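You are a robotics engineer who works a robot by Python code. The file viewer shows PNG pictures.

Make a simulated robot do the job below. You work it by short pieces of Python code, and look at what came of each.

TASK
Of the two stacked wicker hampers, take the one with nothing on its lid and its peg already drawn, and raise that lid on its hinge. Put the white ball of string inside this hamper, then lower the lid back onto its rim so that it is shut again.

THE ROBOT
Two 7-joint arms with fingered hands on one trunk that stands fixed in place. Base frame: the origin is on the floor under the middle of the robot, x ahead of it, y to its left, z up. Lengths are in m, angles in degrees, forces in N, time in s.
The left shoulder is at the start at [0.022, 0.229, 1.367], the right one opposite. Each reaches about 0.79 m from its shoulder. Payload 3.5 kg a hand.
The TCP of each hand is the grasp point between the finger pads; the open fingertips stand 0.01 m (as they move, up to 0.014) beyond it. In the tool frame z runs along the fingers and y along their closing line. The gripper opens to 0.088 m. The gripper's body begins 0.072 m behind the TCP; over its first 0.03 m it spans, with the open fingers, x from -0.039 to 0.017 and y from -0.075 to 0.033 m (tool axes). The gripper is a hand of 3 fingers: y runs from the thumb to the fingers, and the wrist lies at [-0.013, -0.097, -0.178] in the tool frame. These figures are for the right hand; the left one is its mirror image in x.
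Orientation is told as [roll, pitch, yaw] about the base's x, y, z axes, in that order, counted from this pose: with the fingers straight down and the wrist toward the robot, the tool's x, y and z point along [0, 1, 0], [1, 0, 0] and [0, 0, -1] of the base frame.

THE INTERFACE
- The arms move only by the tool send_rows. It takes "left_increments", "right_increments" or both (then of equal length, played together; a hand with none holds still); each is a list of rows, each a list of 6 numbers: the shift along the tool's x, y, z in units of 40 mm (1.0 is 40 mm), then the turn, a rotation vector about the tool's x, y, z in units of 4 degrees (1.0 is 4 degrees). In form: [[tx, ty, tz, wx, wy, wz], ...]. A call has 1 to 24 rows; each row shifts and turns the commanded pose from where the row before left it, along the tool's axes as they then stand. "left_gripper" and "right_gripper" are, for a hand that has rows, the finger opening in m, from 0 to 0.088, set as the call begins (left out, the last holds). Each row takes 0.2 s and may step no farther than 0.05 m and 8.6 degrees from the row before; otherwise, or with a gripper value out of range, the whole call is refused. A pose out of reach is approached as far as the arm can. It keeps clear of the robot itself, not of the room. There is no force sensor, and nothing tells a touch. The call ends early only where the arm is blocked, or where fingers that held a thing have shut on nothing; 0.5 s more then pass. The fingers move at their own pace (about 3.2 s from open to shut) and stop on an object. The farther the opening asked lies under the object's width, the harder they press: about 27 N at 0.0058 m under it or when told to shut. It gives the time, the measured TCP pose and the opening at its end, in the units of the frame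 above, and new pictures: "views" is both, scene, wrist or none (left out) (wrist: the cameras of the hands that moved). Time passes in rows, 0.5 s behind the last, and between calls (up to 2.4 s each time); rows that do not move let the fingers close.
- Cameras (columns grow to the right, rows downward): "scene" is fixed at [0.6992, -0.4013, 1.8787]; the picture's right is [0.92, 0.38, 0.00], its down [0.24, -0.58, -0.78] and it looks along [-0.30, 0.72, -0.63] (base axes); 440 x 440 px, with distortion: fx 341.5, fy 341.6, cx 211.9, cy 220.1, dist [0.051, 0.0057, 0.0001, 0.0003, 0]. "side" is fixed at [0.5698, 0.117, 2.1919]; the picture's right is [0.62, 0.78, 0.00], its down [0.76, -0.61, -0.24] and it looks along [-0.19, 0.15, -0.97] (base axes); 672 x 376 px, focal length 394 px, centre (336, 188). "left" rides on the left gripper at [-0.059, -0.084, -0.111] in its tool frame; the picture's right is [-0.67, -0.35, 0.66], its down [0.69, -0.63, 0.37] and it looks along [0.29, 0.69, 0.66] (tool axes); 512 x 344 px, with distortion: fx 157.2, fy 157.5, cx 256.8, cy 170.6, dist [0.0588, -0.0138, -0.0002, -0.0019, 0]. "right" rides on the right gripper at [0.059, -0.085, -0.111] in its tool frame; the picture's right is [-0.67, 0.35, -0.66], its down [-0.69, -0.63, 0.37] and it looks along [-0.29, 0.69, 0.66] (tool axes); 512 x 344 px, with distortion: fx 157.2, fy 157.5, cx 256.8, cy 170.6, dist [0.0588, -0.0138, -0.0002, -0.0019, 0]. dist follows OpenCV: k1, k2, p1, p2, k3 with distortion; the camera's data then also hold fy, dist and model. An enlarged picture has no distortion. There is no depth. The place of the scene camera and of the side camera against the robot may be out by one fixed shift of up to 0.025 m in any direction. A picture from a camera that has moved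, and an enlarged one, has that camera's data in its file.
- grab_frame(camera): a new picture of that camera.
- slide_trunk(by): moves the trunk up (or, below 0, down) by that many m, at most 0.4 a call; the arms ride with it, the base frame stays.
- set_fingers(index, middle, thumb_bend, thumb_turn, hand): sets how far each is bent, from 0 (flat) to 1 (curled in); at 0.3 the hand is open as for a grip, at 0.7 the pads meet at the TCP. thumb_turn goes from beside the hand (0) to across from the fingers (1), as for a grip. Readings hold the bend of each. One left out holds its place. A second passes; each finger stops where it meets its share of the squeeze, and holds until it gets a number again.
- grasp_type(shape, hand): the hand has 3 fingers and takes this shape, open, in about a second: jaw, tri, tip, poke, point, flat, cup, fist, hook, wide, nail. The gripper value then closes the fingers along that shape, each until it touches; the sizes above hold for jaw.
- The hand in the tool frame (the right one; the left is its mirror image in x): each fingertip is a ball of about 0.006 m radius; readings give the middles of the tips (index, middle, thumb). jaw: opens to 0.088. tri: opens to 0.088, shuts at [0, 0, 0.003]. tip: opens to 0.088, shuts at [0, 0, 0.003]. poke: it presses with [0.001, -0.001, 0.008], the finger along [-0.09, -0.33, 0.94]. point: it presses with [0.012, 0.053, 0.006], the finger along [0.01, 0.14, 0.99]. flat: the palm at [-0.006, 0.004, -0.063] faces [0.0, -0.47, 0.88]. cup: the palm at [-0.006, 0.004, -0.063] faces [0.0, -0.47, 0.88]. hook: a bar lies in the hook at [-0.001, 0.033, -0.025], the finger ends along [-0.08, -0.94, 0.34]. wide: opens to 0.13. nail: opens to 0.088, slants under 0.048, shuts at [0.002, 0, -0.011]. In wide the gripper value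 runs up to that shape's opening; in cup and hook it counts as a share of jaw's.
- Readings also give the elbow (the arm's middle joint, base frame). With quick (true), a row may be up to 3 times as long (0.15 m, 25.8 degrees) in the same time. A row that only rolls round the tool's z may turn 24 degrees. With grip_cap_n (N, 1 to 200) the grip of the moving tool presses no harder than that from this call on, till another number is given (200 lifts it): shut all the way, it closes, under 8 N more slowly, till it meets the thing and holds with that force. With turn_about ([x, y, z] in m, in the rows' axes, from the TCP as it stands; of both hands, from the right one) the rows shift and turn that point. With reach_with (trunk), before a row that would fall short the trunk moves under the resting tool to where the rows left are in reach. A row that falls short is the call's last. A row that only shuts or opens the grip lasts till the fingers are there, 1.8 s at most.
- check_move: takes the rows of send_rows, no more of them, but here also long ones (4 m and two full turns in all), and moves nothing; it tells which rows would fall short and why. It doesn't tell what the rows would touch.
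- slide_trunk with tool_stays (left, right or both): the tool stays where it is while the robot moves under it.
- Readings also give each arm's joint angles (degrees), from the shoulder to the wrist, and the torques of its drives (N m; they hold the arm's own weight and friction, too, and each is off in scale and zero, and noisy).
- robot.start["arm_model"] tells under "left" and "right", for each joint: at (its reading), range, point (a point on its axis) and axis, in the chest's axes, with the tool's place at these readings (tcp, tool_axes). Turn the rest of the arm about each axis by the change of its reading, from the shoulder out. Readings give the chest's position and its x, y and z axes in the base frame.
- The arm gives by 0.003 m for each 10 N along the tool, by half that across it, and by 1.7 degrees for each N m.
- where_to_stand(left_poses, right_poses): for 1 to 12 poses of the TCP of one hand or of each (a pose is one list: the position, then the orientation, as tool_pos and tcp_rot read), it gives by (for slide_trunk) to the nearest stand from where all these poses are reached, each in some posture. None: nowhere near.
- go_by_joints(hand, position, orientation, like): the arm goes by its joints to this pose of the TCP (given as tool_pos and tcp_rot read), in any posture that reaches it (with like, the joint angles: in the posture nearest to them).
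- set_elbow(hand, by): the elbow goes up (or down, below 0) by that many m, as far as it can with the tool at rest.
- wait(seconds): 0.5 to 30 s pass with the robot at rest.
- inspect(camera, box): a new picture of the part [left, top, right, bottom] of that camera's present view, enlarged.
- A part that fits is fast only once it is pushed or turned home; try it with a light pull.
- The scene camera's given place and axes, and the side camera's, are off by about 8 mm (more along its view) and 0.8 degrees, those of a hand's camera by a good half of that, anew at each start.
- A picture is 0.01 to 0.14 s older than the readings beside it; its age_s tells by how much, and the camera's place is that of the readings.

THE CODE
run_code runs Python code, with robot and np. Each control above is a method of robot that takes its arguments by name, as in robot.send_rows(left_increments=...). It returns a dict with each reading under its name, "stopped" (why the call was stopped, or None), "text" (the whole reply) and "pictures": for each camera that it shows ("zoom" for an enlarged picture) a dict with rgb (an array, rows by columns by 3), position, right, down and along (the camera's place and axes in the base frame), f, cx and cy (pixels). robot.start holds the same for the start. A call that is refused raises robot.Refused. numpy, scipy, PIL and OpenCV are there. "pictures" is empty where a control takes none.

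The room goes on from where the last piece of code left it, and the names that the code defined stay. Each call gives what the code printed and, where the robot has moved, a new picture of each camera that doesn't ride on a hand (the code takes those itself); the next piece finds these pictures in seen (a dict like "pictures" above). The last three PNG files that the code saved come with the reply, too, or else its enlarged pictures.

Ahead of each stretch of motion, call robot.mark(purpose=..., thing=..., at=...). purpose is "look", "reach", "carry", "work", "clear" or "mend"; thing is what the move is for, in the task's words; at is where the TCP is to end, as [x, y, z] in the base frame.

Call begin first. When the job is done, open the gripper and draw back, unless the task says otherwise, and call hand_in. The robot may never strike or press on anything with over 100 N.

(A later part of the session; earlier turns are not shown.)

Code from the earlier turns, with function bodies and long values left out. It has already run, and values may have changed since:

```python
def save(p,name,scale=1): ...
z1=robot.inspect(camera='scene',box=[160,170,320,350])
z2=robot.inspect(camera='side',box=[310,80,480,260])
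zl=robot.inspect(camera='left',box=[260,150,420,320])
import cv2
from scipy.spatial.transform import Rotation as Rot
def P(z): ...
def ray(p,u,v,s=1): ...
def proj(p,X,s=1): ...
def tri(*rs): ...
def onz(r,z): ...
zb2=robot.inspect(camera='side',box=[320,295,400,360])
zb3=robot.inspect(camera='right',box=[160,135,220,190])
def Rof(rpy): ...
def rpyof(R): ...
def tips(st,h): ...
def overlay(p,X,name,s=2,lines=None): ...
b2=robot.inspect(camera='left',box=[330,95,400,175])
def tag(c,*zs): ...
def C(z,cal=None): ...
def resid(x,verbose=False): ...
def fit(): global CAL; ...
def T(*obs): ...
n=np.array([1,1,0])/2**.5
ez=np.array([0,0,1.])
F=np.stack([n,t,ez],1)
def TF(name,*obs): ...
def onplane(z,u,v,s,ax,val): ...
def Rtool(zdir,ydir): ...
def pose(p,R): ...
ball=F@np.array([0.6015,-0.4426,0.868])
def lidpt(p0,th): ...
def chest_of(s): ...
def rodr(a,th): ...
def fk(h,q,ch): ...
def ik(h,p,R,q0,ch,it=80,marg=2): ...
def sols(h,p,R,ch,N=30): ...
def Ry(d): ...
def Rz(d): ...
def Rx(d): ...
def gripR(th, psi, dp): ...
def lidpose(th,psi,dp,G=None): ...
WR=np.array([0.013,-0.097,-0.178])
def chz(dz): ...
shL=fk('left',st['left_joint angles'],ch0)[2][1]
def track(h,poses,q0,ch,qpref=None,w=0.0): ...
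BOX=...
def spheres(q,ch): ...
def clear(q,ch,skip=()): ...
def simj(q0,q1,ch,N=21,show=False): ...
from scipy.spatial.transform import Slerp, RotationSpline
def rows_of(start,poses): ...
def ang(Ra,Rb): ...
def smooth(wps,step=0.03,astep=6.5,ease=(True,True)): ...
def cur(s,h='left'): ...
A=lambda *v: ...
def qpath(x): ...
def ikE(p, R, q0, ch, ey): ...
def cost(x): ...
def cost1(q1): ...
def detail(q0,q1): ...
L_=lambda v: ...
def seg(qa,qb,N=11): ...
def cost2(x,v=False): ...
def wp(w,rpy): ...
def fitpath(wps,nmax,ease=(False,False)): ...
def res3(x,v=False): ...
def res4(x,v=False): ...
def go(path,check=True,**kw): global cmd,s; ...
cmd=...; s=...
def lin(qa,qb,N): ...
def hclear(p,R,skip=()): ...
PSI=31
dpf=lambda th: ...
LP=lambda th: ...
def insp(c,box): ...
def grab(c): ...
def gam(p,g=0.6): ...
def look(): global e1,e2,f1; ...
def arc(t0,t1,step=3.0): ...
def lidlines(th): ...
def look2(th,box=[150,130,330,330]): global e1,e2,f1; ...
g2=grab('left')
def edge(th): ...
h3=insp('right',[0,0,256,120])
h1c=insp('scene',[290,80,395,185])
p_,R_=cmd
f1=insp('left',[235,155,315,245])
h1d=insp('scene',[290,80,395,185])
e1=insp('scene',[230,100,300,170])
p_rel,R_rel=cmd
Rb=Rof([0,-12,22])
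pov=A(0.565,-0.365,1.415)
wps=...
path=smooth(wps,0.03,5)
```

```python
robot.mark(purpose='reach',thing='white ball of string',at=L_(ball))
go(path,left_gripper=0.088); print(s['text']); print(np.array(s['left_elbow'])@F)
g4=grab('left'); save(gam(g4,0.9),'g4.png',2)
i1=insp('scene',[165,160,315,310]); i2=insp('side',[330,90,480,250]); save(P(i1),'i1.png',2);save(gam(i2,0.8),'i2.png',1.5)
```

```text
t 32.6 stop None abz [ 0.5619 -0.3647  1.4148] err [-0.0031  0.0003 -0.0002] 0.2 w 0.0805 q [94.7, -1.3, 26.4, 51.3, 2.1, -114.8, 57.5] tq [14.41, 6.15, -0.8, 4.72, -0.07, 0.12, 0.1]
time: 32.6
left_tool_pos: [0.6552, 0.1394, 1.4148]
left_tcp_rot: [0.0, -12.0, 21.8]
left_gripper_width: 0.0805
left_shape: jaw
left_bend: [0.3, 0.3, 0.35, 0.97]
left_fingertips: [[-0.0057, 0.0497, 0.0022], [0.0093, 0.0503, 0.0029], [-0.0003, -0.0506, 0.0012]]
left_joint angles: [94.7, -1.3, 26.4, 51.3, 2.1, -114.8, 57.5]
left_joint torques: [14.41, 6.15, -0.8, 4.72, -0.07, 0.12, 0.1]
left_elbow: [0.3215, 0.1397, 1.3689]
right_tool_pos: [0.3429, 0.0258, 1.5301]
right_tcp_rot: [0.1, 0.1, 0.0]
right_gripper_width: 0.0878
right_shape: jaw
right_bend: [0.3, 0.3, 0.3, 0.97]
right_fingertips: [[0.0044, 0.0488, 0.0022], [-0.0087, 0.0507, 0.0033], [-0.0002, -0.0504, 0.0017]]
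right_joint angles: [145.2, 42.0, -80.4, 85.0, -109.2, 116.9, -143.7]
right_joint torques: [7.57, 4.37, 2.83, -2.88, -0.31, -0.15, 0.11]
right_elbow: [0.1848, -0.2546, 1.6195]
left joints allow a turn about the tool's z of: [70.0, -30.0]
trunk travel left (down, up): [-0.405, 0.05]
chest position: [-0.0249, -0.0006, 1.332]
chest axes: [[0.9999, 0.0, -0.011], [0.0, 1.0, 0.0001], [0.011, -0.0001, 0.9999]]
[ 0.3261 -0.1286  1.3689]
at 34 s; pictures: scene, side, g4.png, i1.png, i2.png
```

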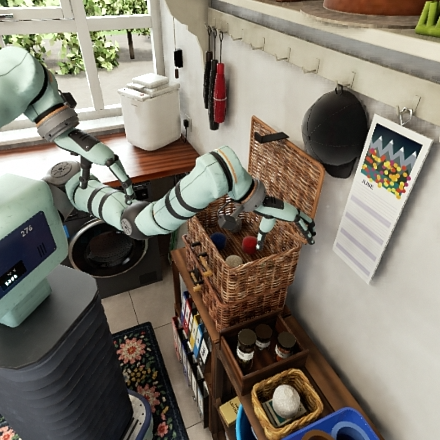

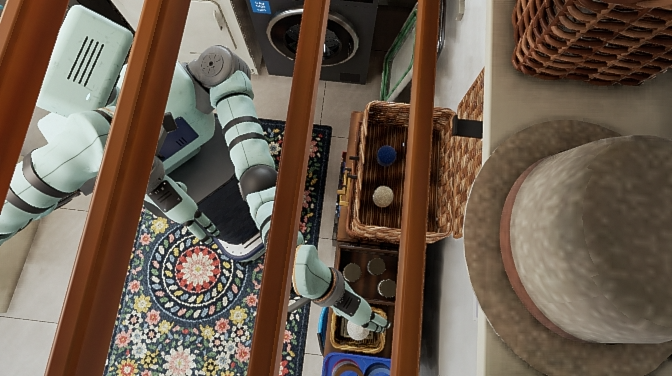

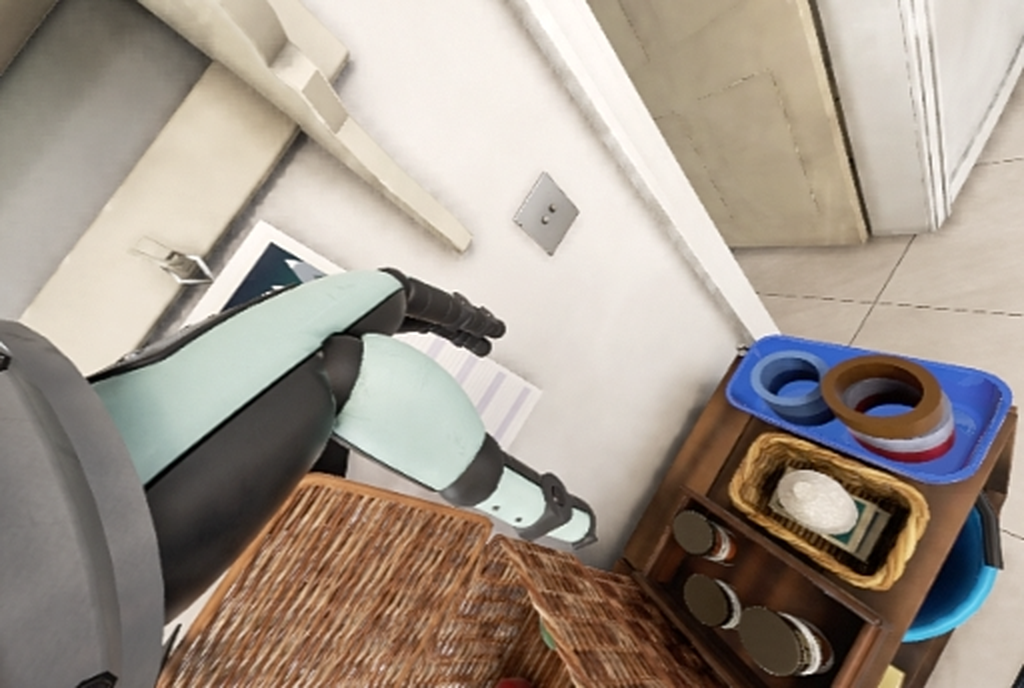

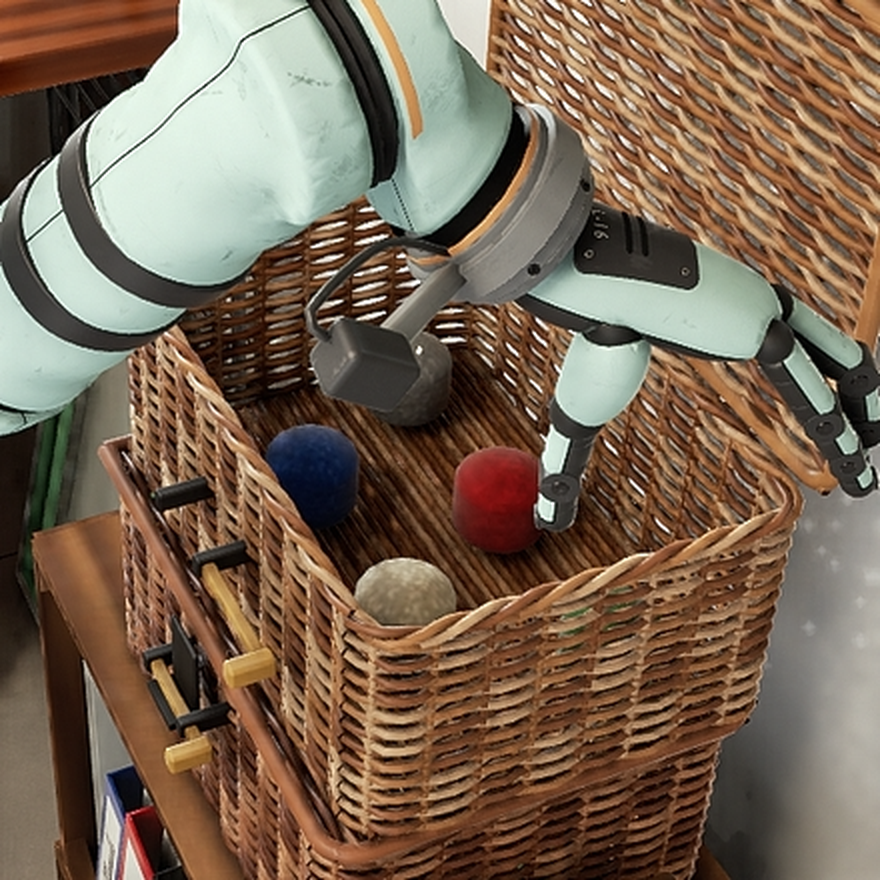

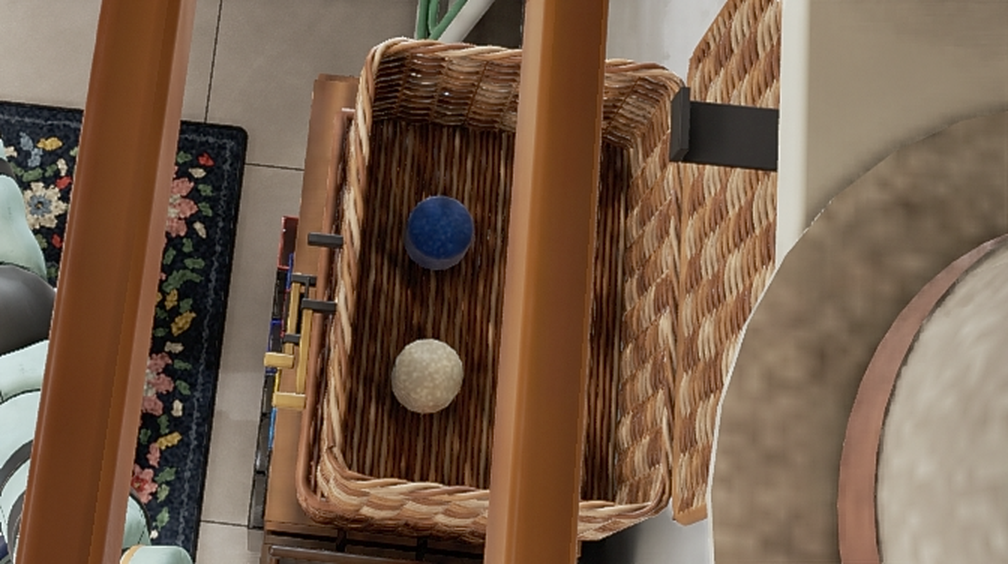

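```python
WB={}
WB['blue']=TF('blue',(i1,312,477,2),(i2,439,233,1.5)); WB['beige']=TF('beige',(i1,405,612,2),(i2,427,376,1.5))
zc=WB['blue'][2]
WB['red']=onplane(i1,502,500,2,2,zc); WB['grey']=onplane(i1,408,378,2,2,zc); WB['green']=onplane(h3,370,440,2,2,zc); print(WB, onplane(g2,955,567,2,2,zc))
print('dia',70/1.5/P(i2)['f']*((F@WB['blue']-C(i2)['position'])@C(i2)['along']))
for u,v in ((372,120),(632,148),(345,470),(615,500)): print('floor',onplane(i2,u,v,1.5,2,1.025))
for u,v in ((372,150),(352,400),(450,55),(450,502),(662,250),(655,420)): print('rim in',onplane(i2,u,v,1.5,2,1.138))
TF('floor corner',(i1,487,352,2),(i2,632,148,1.5))
print([ (p,robot.where_to_stand(left_poses=[pose(ball,Rof([0,p,22]))])['by']) for p in (-5,-12,-20)])
```

```text
blue abz [0.6285 0.0947 1.0158] [0.0004 0.0004]
beige abz [ 0.6285 -0.0391  1.0204] [0.0004 0.0004]
{'blue': array([0.6285, 0.0947, 1.0158]), 'beige': array([ 0.6285, -0.0391,  1.0204]), 'red': array([0.7291, 0.0286, 1.0158]), 'grey': array([0.7282, 0.1605, 1.0158]), 'green': array([ 0.7272, -0.1028,  1.0158])} [0.7263 0.164  1.0158]
dia 0.06306050416333363
floor [0.5581 0.1922 1.025 ]
floor [0.7954 0.1925 1.025 ]
floor [ 0.5656 -0.1307  1.025 ]
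floor [ 0.7972 -0.1299  1.025 ]
rim in [0.5558 0.1171 1.138 ]
rim in [ 0.56  -0.093  1.138]
rim in [0.6125 0.2089 1.138 ]
rim in [ 0.643  -0.1641  1.138 ]
rim in [0.7964 0.0586 1.138 ]
rim in [ 0.7973 -0.0816  1.138 ]
floor corner abz [0.8119 0.2107 0.9762] [0.0054 0.0054]
[(-5, -0.4), (-12, -0.4), (-20, -0.3)]
at 36 s; pictures: scene, side
```

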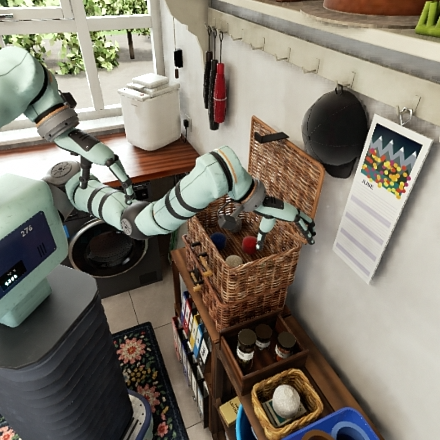

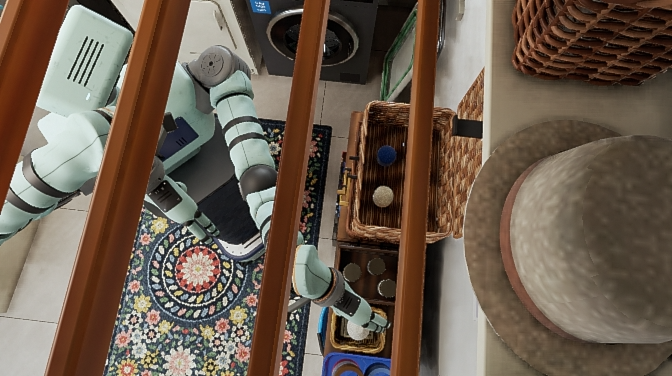

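```python
j1=insp('right',[0,0,150,150]); j1s=insp('side',[365,135,410,215]); j2=insp('scene',[205,205,275,275])
robot.mark(purpose='reach',thing='white ball of string',at=L_(ball))
s=robot.slide_trunk(by=-0.39); print(s['text']); print(np.array(s['left_tool_pos'])@F,np.array(s['left_elbow'])@F)
g5=grab('left'); save(g5,'g5.png',2); save(gam(j1,0.8),'j1.png',2); g5r=grab('right'); save(g5r,'g5r.png',2)
```

```text
time: 43.1
left_tool_pos: [0.6549, 0.1395, 1.0858]
left_tcp_rot: [-0.1, -12.1, 21.8]
left_gripper_width: 0.0805
left_shape: jaw
left_bend: [0.3, 0.3, 0.35, 0.97]
left_fingertips: [[-0.0057, 0.0497, 0.0022], [0.0093, 0.0503, 0.0029], [-0.0003, -0.0506, 0.0012]]
left_joint angles: [110.3, -2.4, 21.7, 84.5, 24.3, -157.1, 72.9]
left_joint torques: [12.71, 4.66, -1.42, 2.25, 0.05, 0.12, 0.08]
left_elbow: [0.4235, 0.1104, 0.9656]
right_tool_pos: [0.3406, 0.0248, 1.1998]
right_tcp_rot: [0.2, -0.2, 0.0]
right_gripper_width: 0.0878
right_shape: jaw
right_bend: [0.3, 0.3, 0.3, 0.97]
right_fingertips: [[0.0044, 0.0488, 0.0022], [-0.0087, 0.0507, 0.0033], [-0.0002, -0.0504, 0.0017]]
right_joint angles: [170.2, 43.0, -67.1, 88.9, -126.2, 146.6, -150.4]
right_joint torques: [5.53, 4.06, 2.09, -2.63, -0.26, -0.28, 0.13]
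right_elbow: [0.2809, -0.2496, 1.261]
right hand out of reach, approached as far as the arm can: row 1 (row 1: the arm would meet the robot's body; short by 0.058 m and 0.0 degrees)
trunk travel left (down, up): [-0.073, 0.382]
chest position: [0.0865, 0.0007, 0.9804]
chest axes: [[0.9262, 0.0, -0.3771], [0.0, 1.0, 0.0001], [0.3771, -0.0001, 0.9262]]
[ 0.5617 -0.3644  1.0858] [ 0.3775 -0.2214  0.9656]
at 44 s; pictures: scene, side, g5.png, j1.png, g5r.png
```

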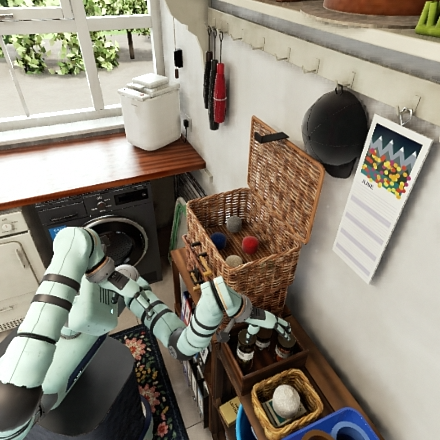

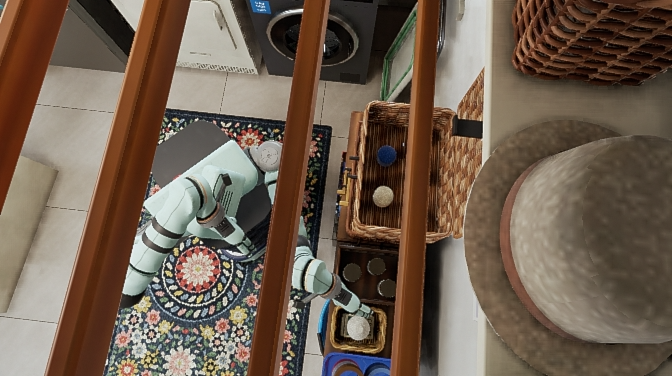

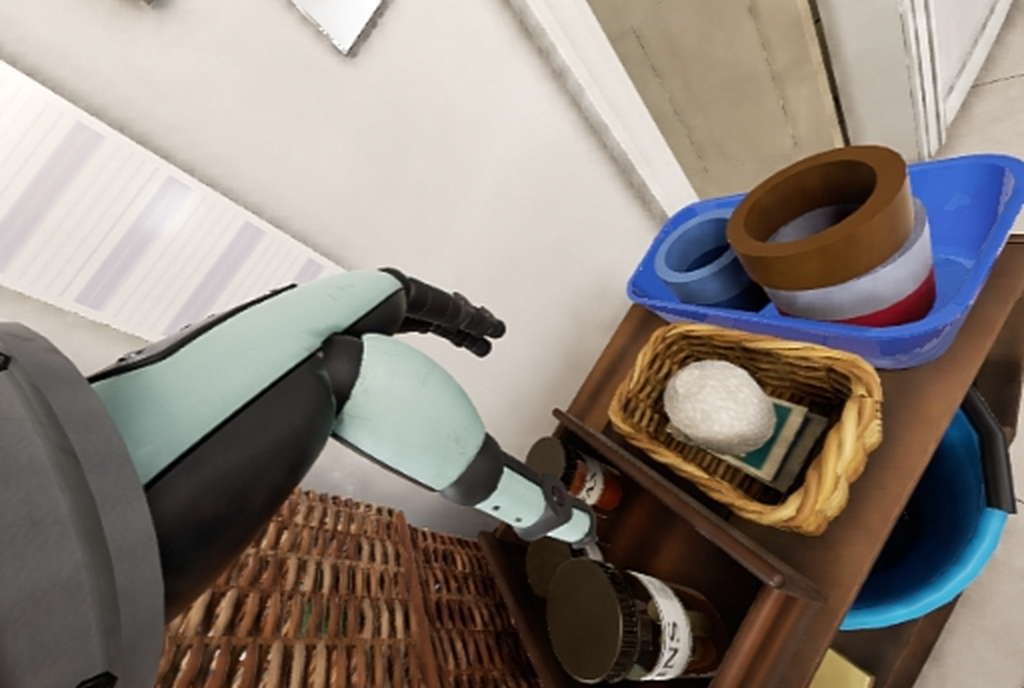

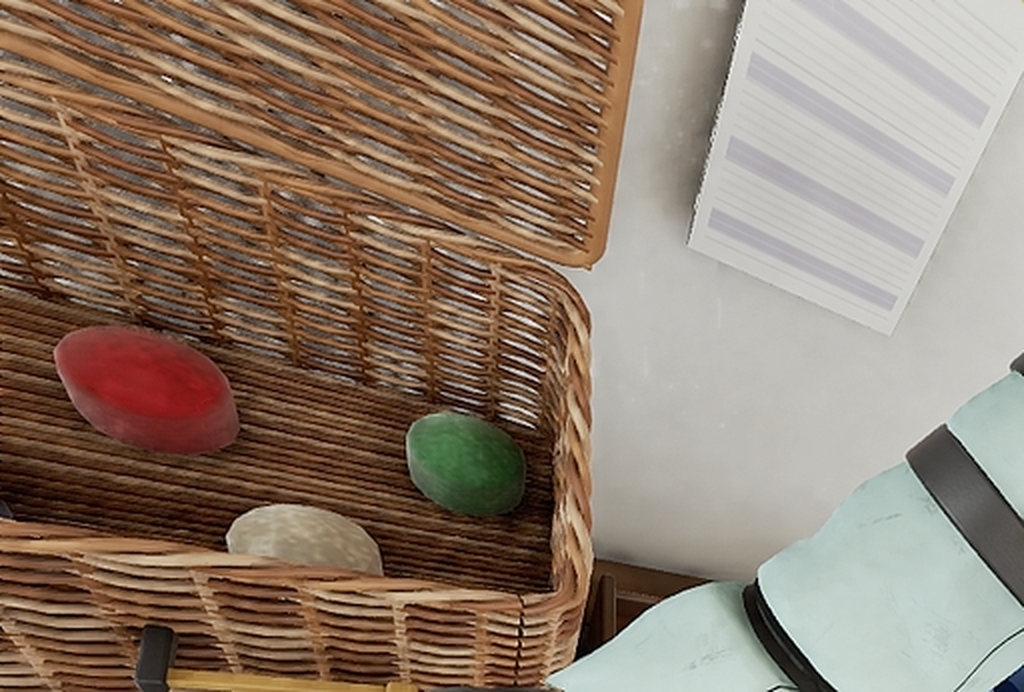

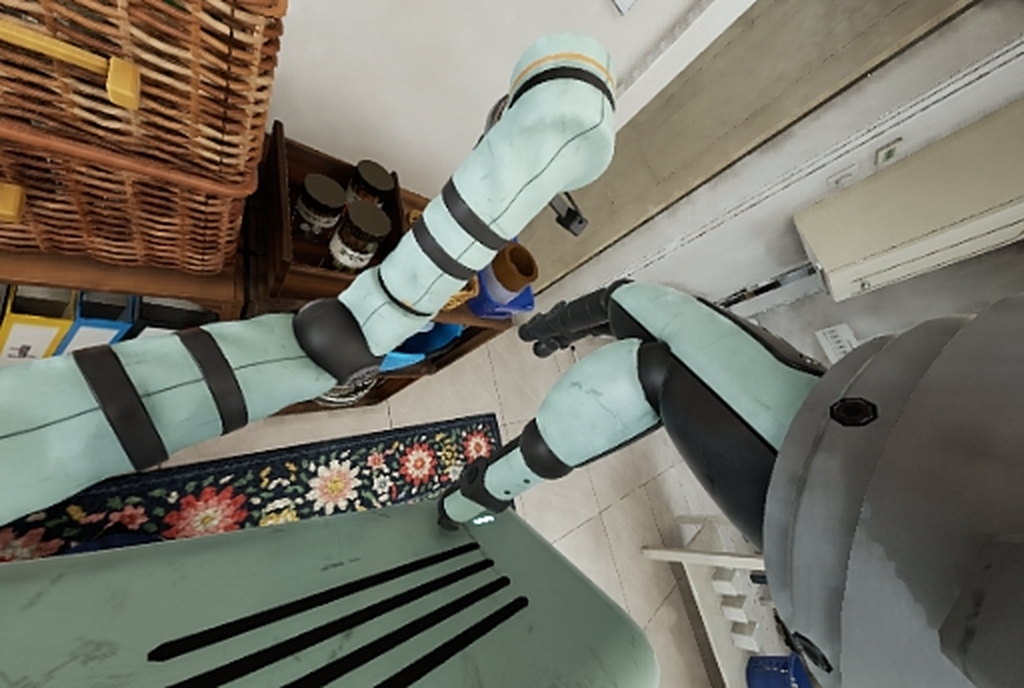

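```python
chl=chest_of(s); ql=np.array(s['left_joint angles']); print(fk('left',ql,chl)[2][1],fk('left',ql,chl)[0])
cmd=(np.array([*cmd[0][:2],1.0858]),cmd[1])
for yaw in (5,15,25):
  for pit in (0,-5,-10):
    R=Rof([0,pit,yaw]); path=smooth([cmd,(ball+[0,0,0.09],R),(ball,R)],0.03,5); qs,es=track('left',path,ql,chl)
    print(yaw,pit,qs[-1].round(0),(fk('left',qs[-1],chl)[2][3]@F).round(2),robot.check_move(left_increments=rows_of(cmd,path))['text'].split('\n')[0][:150])
k1=insp('left',[320,165,400,240]); k2=insp('scene',[250,366,322,438])
def sil(p,c,r):
    o=C(p)['position']; d=c-o; D=np.linalg.norm(d); d/=D; u=np.cross(d,ez+[1e-3,0,0]);u/=np.linalg.norm(u);v=np.cross(d,u); rr=r*D/np.sqrt(D*D-r*r)
    return [c+rr*(np.cos(a)*u+np.sin(a)*v) for a in np.linspace(0,2*np.pi,50)]
bc=A(0.6015,-0.4426,0.8645)
overlay(C(k1),[bc,A(0.6011,-0.4422,0.9166),A(0.5598,-0.4781,0.8277)],'k1.png',2,[sil(k1,bc,0.0367)]);overlay(C(k2),[bc,A(0.6011,-0.4422,0.9166)],'k2.png',2,[sil(k2,bc,0.0367)])
overlay(gam(C(j2),0.7),None,'j2.png',2,[sil(j2,F@WB[k],0.0315) for k in ('blue','red','beige','grey')])
```

```text
[0.1476 0.2322 0.9794] [0.651  0.1395 1.083 ]
5 0 [  89.    6.    9.   70.   34. -123.   57.] [ 0.42 -0.18  0.87] every row is in reach
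5 -5 [  86.    7.    6.   76.   33. -119.   57.] [ 0.43 -0.17  0.85] every row is in reach
5 -10 [  82.    8.    2.   81.   32. -115.   57.] [ 0.43 -0.15  0.84] every row is in reach
15 0 [  90.    5.    9.   68.   28. -125.   67.] [ 0.42 -0.18  0.87] every row is in reach
15 -5 [  87.    5.    5.   74.   27. -122.   67.] [ 0.42 -0.17  0.86] every row is in reach
15 -10 [  84.    7.    0.   78.   26. -118.   68.] [ 0.42 -0.16  0.84] every row is in reach
25 0 [  92.    3.    9.   65.   23. -127.   77.] [ 0.41 -0.19  0.88] every row is in reach
25 -5 [  89.    4.    4.   70.   22. -125.   77.] [ 0.41 -0.18  0.86] every row is in reach
25 -10 [  86.    5.   -0.   74.   20. -122.   78.] [ 0.41 -0.17  0.85] every row is in reach
at 48 s; pictures: scene, side, k1.png, k2.png, j2.png
```

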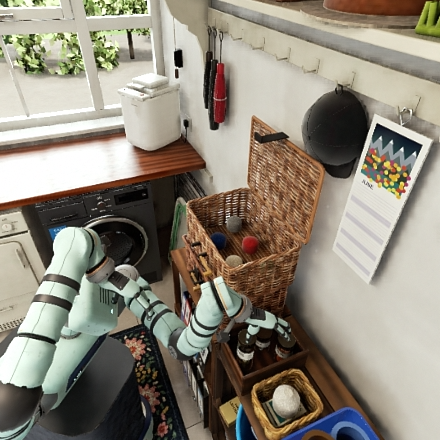

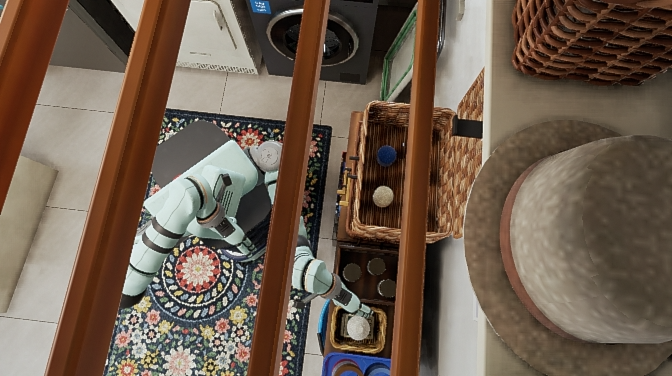

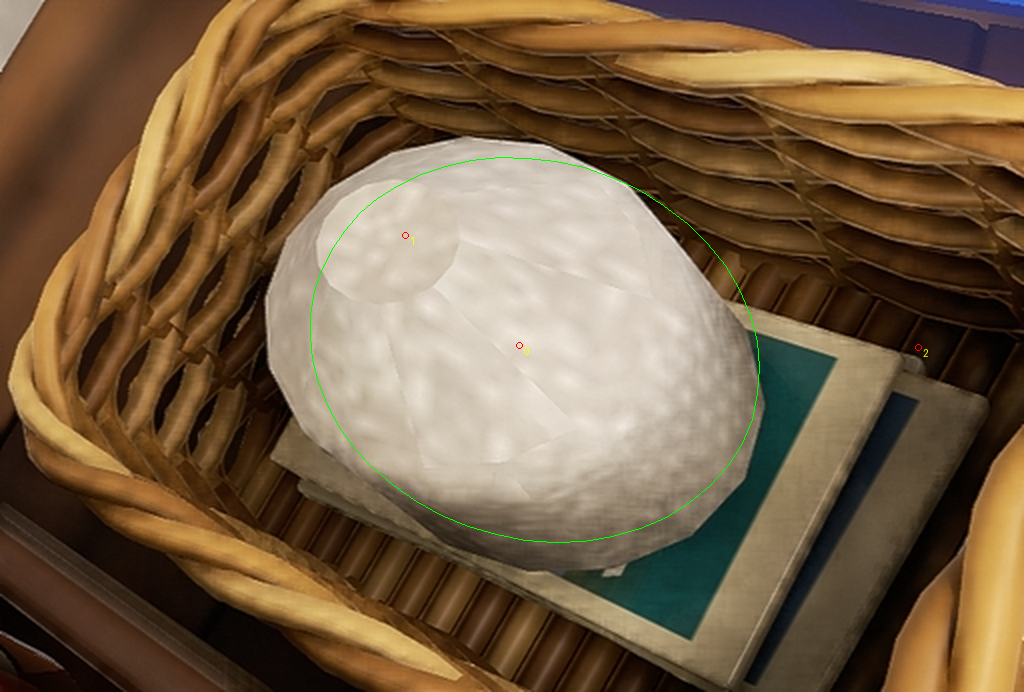

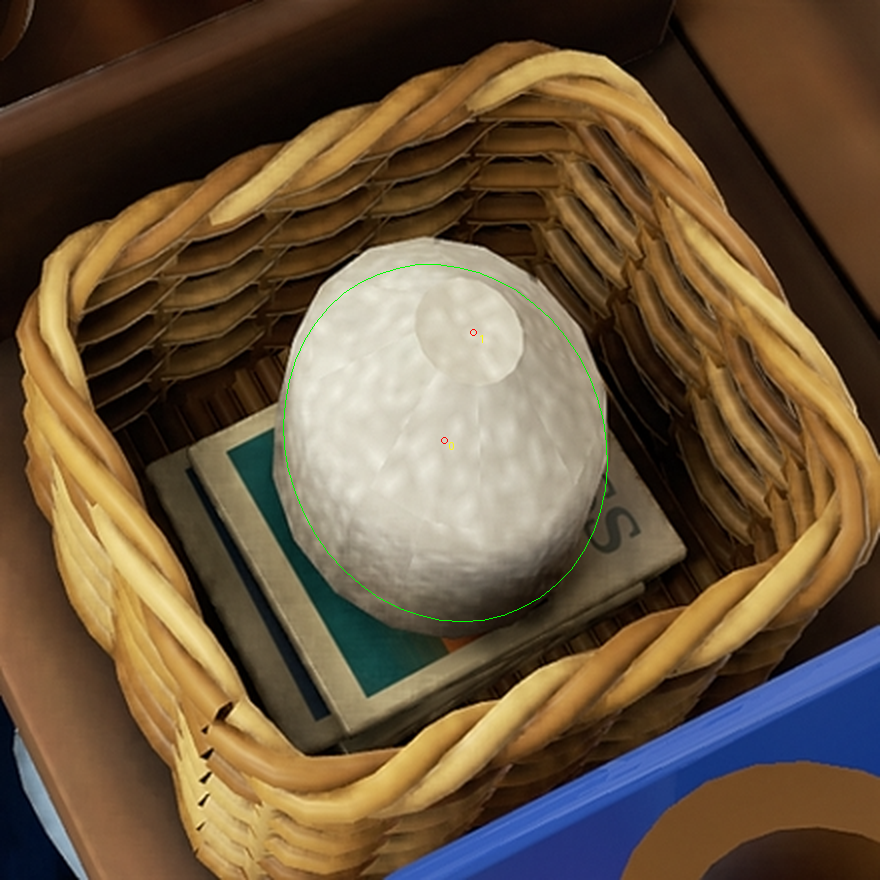

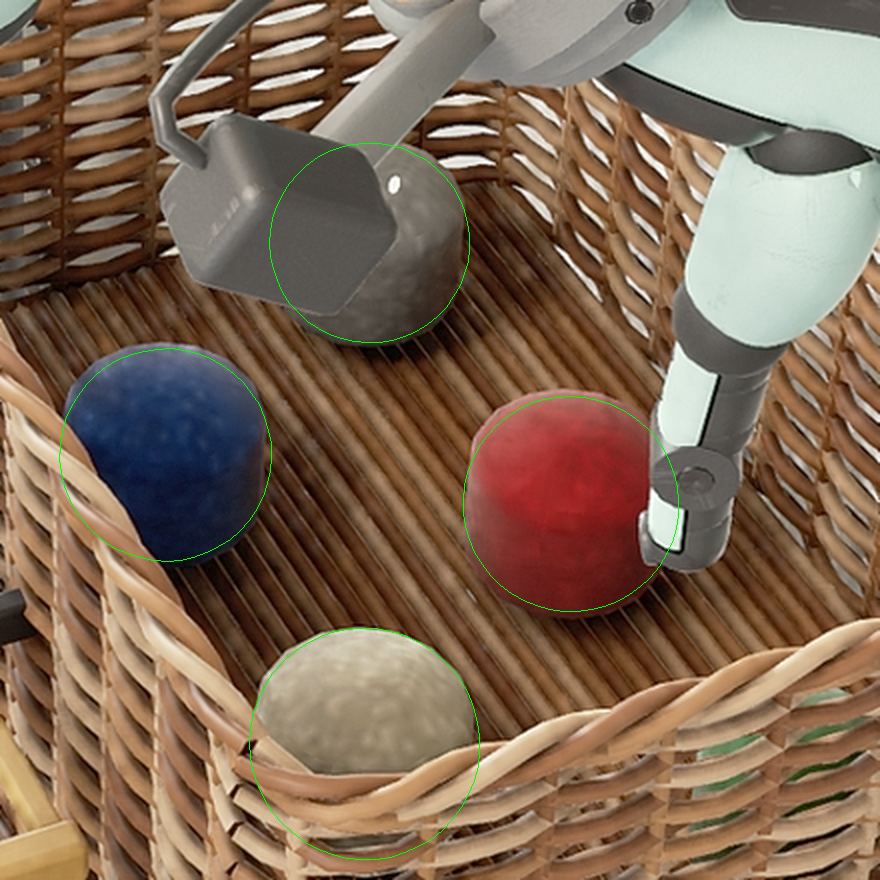

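```python
TF('case corner',(z1,50,199,1),(z2,247,67,1),(zl,706,690,2)); TF('crate corner',(zb3,305,520,2),(b2,652,460,2),(zb2,268,12,1.5))
Rb=Rof([0,0,30]); pb=A(0.6022,-0.4412,0.883)
robot.mark(purpose='reach',thing='white ball of string',at=L_(pb))
go(smooth([cmd,(pb+[0,0,0.085],Rb),(pb+[0,0,0.045],Rb)],0.03,5),left_gripper=0.088); print(np.array(s['left_elbow'])@F,s['left_fingertips'])
def lookb():
    global k1,k2,k3
    k1=insp('left',[230,140,360,290]); k2=insp('scene',[240,345,335,440]); k3=insp('side',[325,295,400,360]); tp=tips(s,'left')
    overlay(gam(C(k1),0.8),tp,'k1.png',2);overlay(gam(C(k2),0.8),tp,'k2.png',2);overlay(gam(C(k3),0.8),np.vstack([tp,tp-[0,0,cur(s)[0][2]-pb[2]]]),'k3.png',1.5)
lookb()
```

```text
case corner abz [0.5019 0.3182 0.8176] [0.0026 0.0058 0.0043]
crate corner abz [ 0.509  -0.3549  0.9083] [0.0003 0.0005 0.0002]
t 50.4 stop None abz [ 0.5995 -0.4401  0.925 ] err [-0.0027  0.0011 -0.003 ] 0.25 w 0.0805 q [100.0, 1.7, 13.8, 61.4, 20.6, -134.1, 82.2] tq [15.34, 4.81, -0.13, 4.49, -0.13, 0.03, 0.05]
[ 0.4034 -0.2027  0.9207] [[-0.0057, 0.0497, 0.0022], [0.0093, 0.0503, 0.0029], [-0.0003, -0.0506, 0.0012]]
at 51 s; pictures: scene, side, k1.png, k2.png, k3.png
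```

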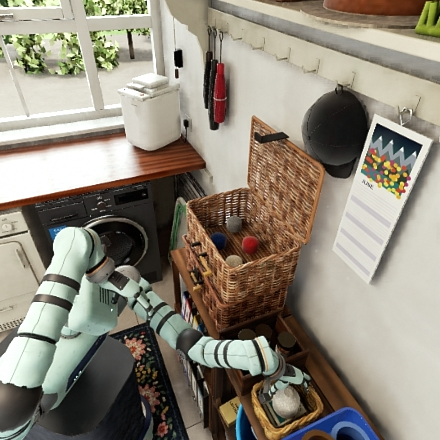

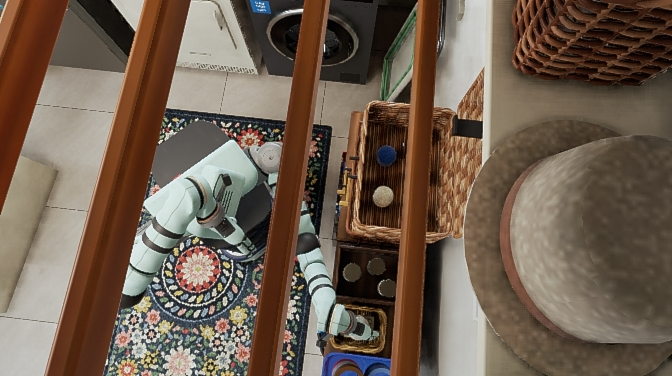

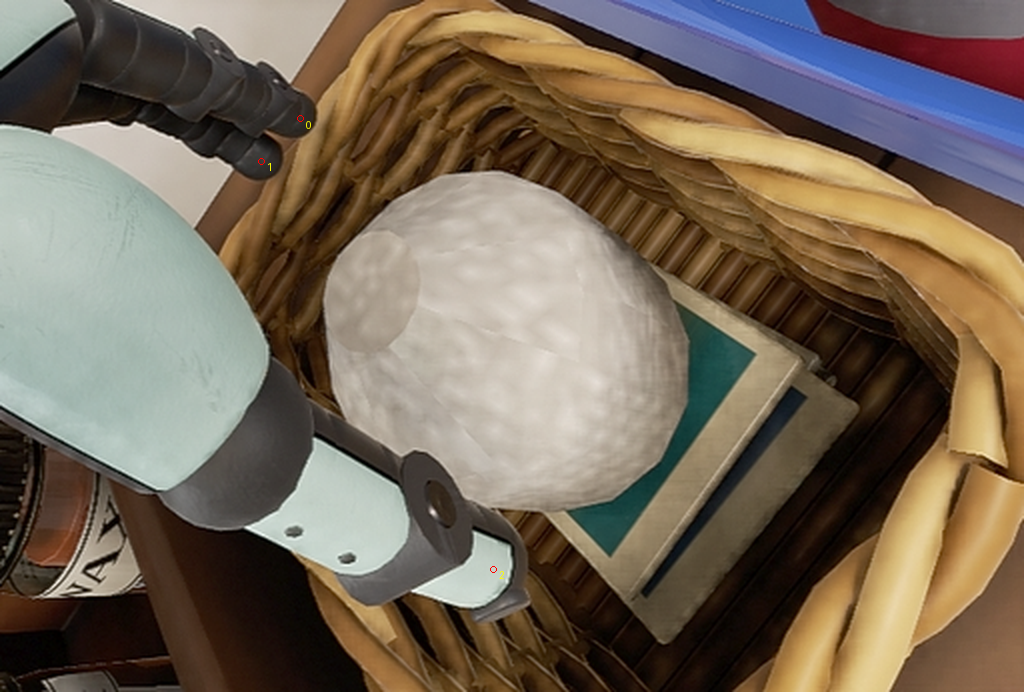

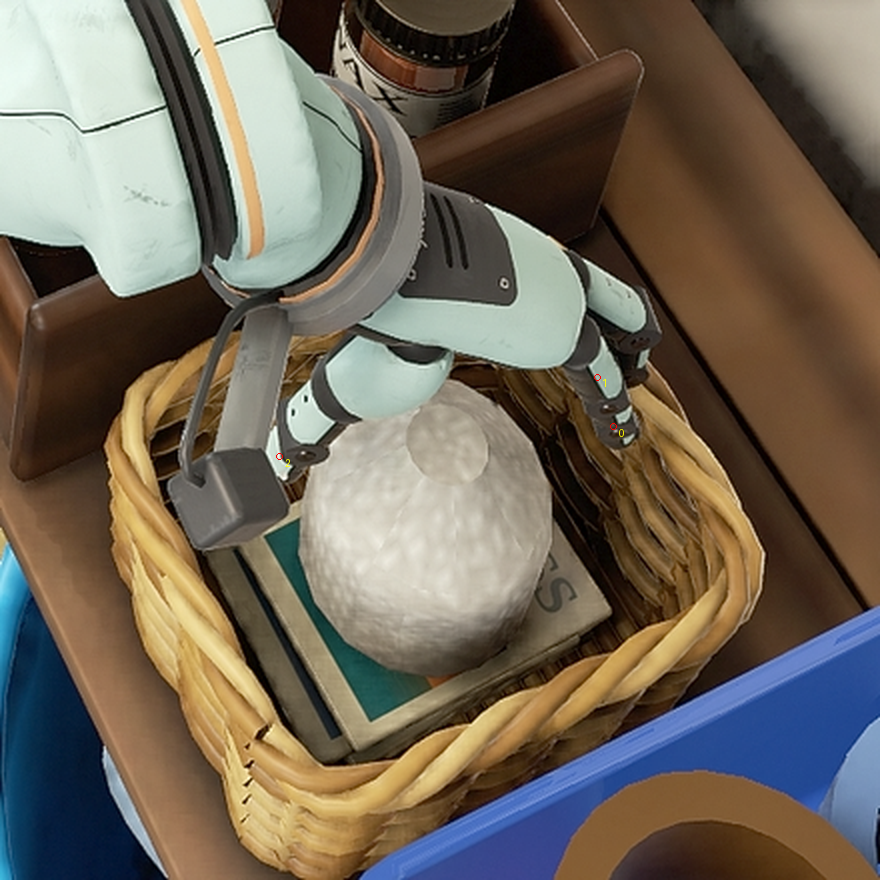

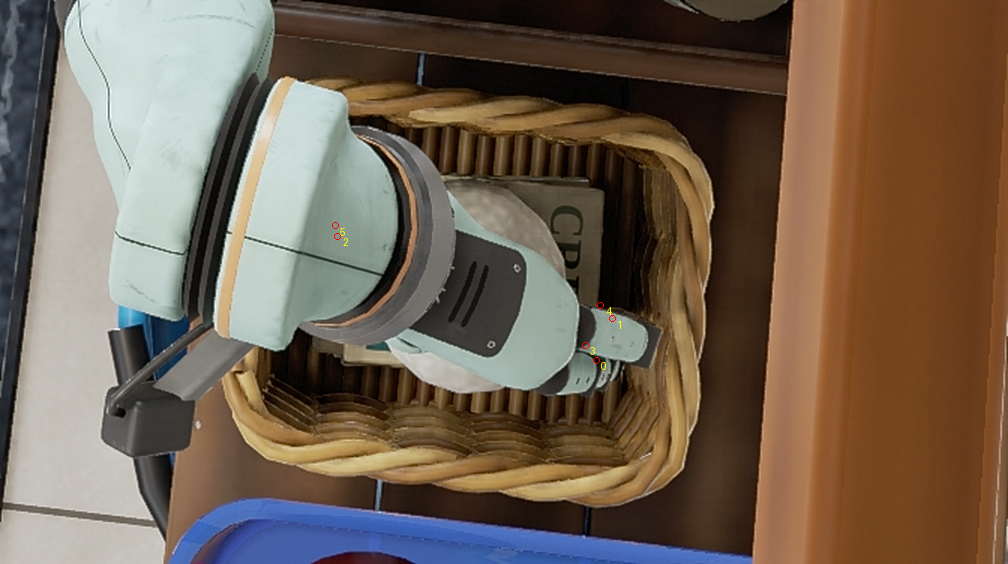

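```python
bt=TF('top',(k1,372,291,2),(k2,448,443,2),(zb2,497,299,1.5)); bth=onplane(k1,372,291,2,2,0.9166); print(bth)
poly=np.array([(323,297),(330,265),(355,235),(388,203),(450,174),(503,170),(562,193),(630,244),(665,278),(688,343),(687,405),(658,463),(610,500),(555,511),(480,503),(400,460),(335,402),(326,345)],np.float32)
for z in np.arange(0.826,0.918,0.006):
    r=0.045
    while r>0:
        uv=proj(C(k1),np.array([A(bth[0]+r*np.cos(a),bth[1]+r*np.sin(a),z) for a in np.linspace(0,6.28,40)]),2)
        if min(cv2.pointPolygonTest(poly,(float(u),float(v)),True) for u,v in uv)>-5: break
        r-=0.0005
    print(round(z,3),round(r,4),end='; ')
```

```text
top abz [ 0.6005 -0.4423  0.9205] [0.0008 0.0011 0.0013]
[ 0.6039 -0.4403  0.9166]
0.826 0.031; 0.832 0.033; 0.838 0.035; 0.844 0.037; 0.85 0.038; 0.856 0.038; 0.862 0.038; 0.868 0.0375; 0.874 0.036; 0.88 0.035; 0.886 0.0335; 0.892 0.0315; 0.898 0.0295; 0.904 0.0255; 0.91 0.02; 0.916 0.015;
at 51 s; pictures: none, as the robot has not moved
```

```python
pb=A(0.6028,-0.4418,0.8835)
robot.mark(purpose='reach',thing='white ball of string',at=L_(pb))
go(smooth([cmd,(pb,Rb)],0.015,5))
go([(pb,Rb)]*3,left_gripper=0.05,grip_cap_n=10); print(s['left_fingertips'],s['left_bend'],np.array(s['left_elbow'])@F); lookb(); s_grasp=s
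```

```text
t 52.6 stop None abz [ 0.6008 -0.4415  0.8814] err [-0.002   0.0003 -0.0021] 0.33 w 0.0805 q [93.9, 0.9, 11.3, 64.4, 19.1, -129.9, 81.3] tq [14.85, 3.62, -0.05, 4.72, -0.17, 0.04, 0.07]
t 54.6 stop None abz [ 0.6009 -0.4415  0.8813] err [-0.0019  0.0003 -0.0022] 0.25 w 0.0597 q [93.9, 0.9, 11.3, 64.4, 19.1, -129.9, 81.3] tq [15.07, 3.46, -0.22, 4.95, -0.19, 0.04, 0.08]
[[-0.0055, 0.0361, 0.0037], [0.0088, 0.0355, 0.0031], [-0.0002, -0.0337, 0.003]] [0.43, 0.43, 0.44, 0.99] [ 0.398  -0.1953  0.8868]
at 55 s; pictures: scene, side, k1.png, k2.png, k3.png
```

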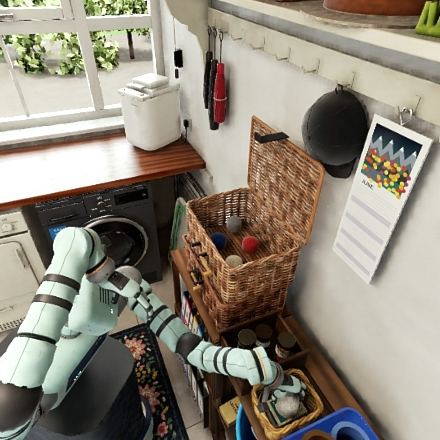

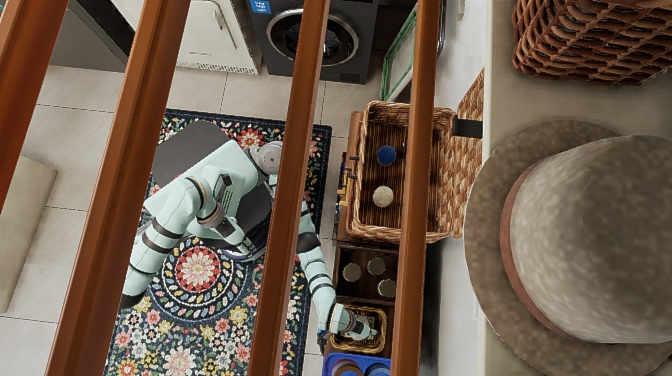

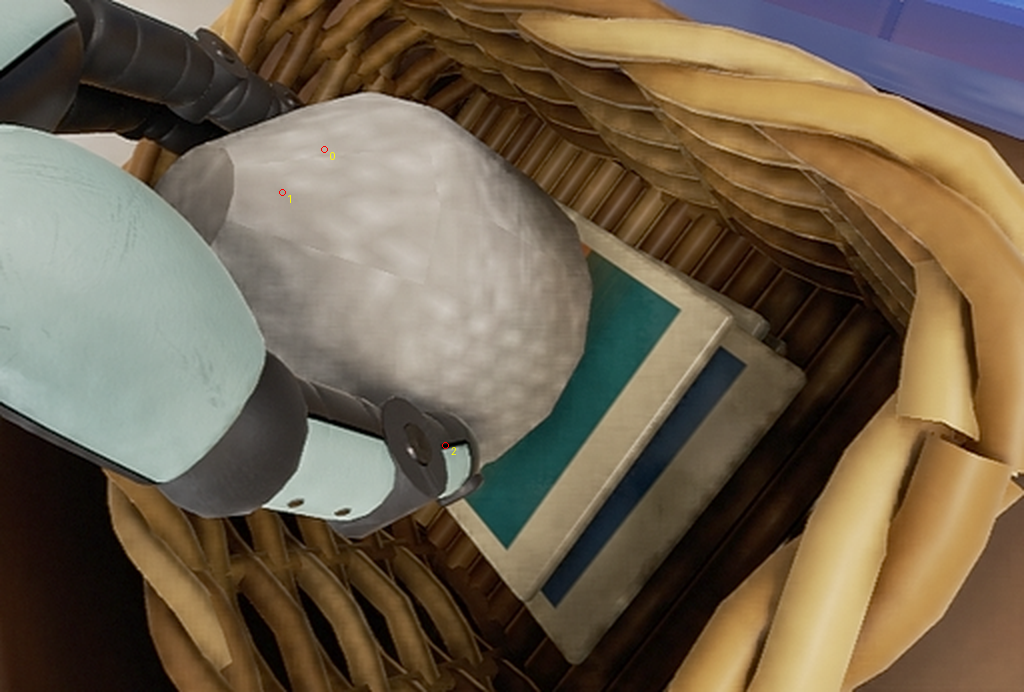

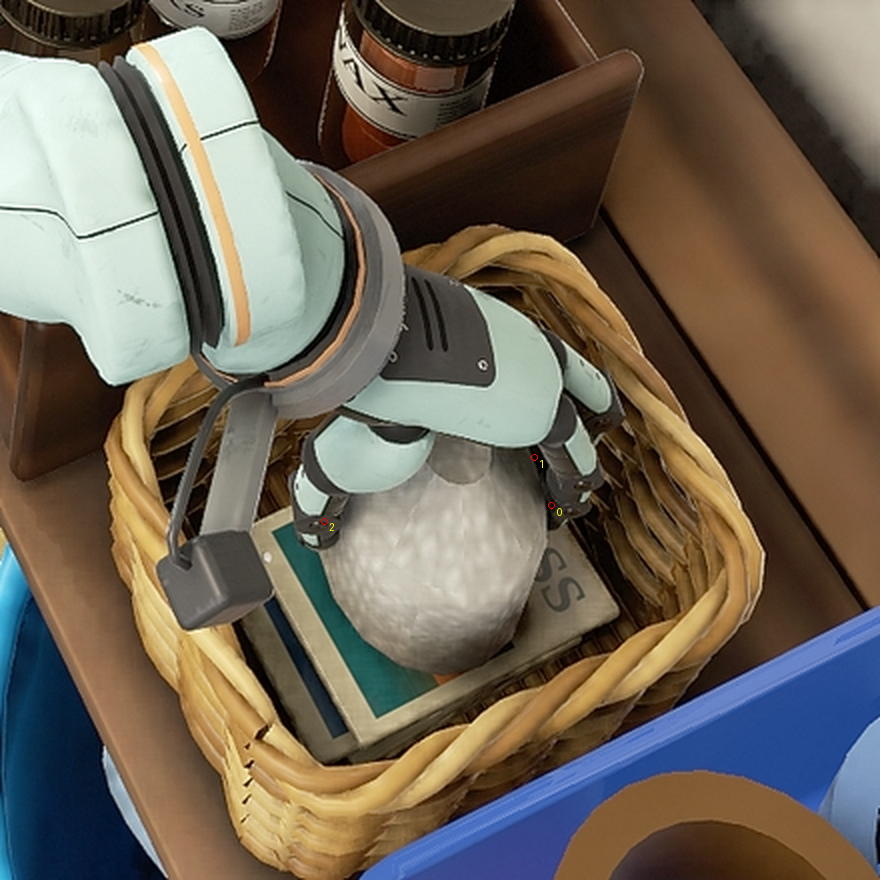

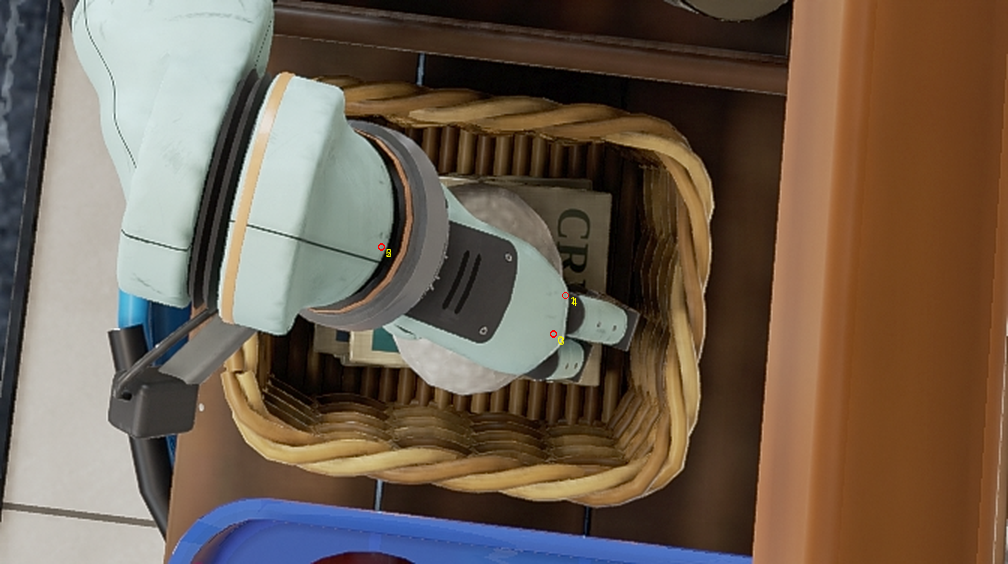

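```python
pl=A(0.70,-0.037,1.046)
robot.mark(purpose='carry',thing='white ball of string',at=L_(pl))
Rc=Rof([0,-14,18]); pc=A(0.58,-0.40,0.99); print(np.linalg.norm(pc+[0,0,0.38]+Rc@WR-shL-[0,0,0.05]))
go(smooth([cmd,(pb+[0,0,0.07],Rof([0,-4,27])),(pc,Rc)],0.022,4)); print(s['left_fingertips']); lookb()
```

```text
0.5619080277096417
t 56.9 stop None abz [ 0.5787 -0.4004  0.9874] err [-0.0013 -0.0004 -0.0026] 0.27 w 0.05 q [93.3, 0.1, 10.4, 89.2, 24.4, -139.9, 68.4] tq [14.18, 3.01, 0.14, 3.39, -0.18, 0.09, 0.16]
[[-0.0048, 0.0322, 0.0029], [0.0091, 0.0329, 0.0029], [-0.0003, -0.0311, 0.0022]]
at 57 s; pictures: scene, side, k1.png, k2.png, k3.png
```

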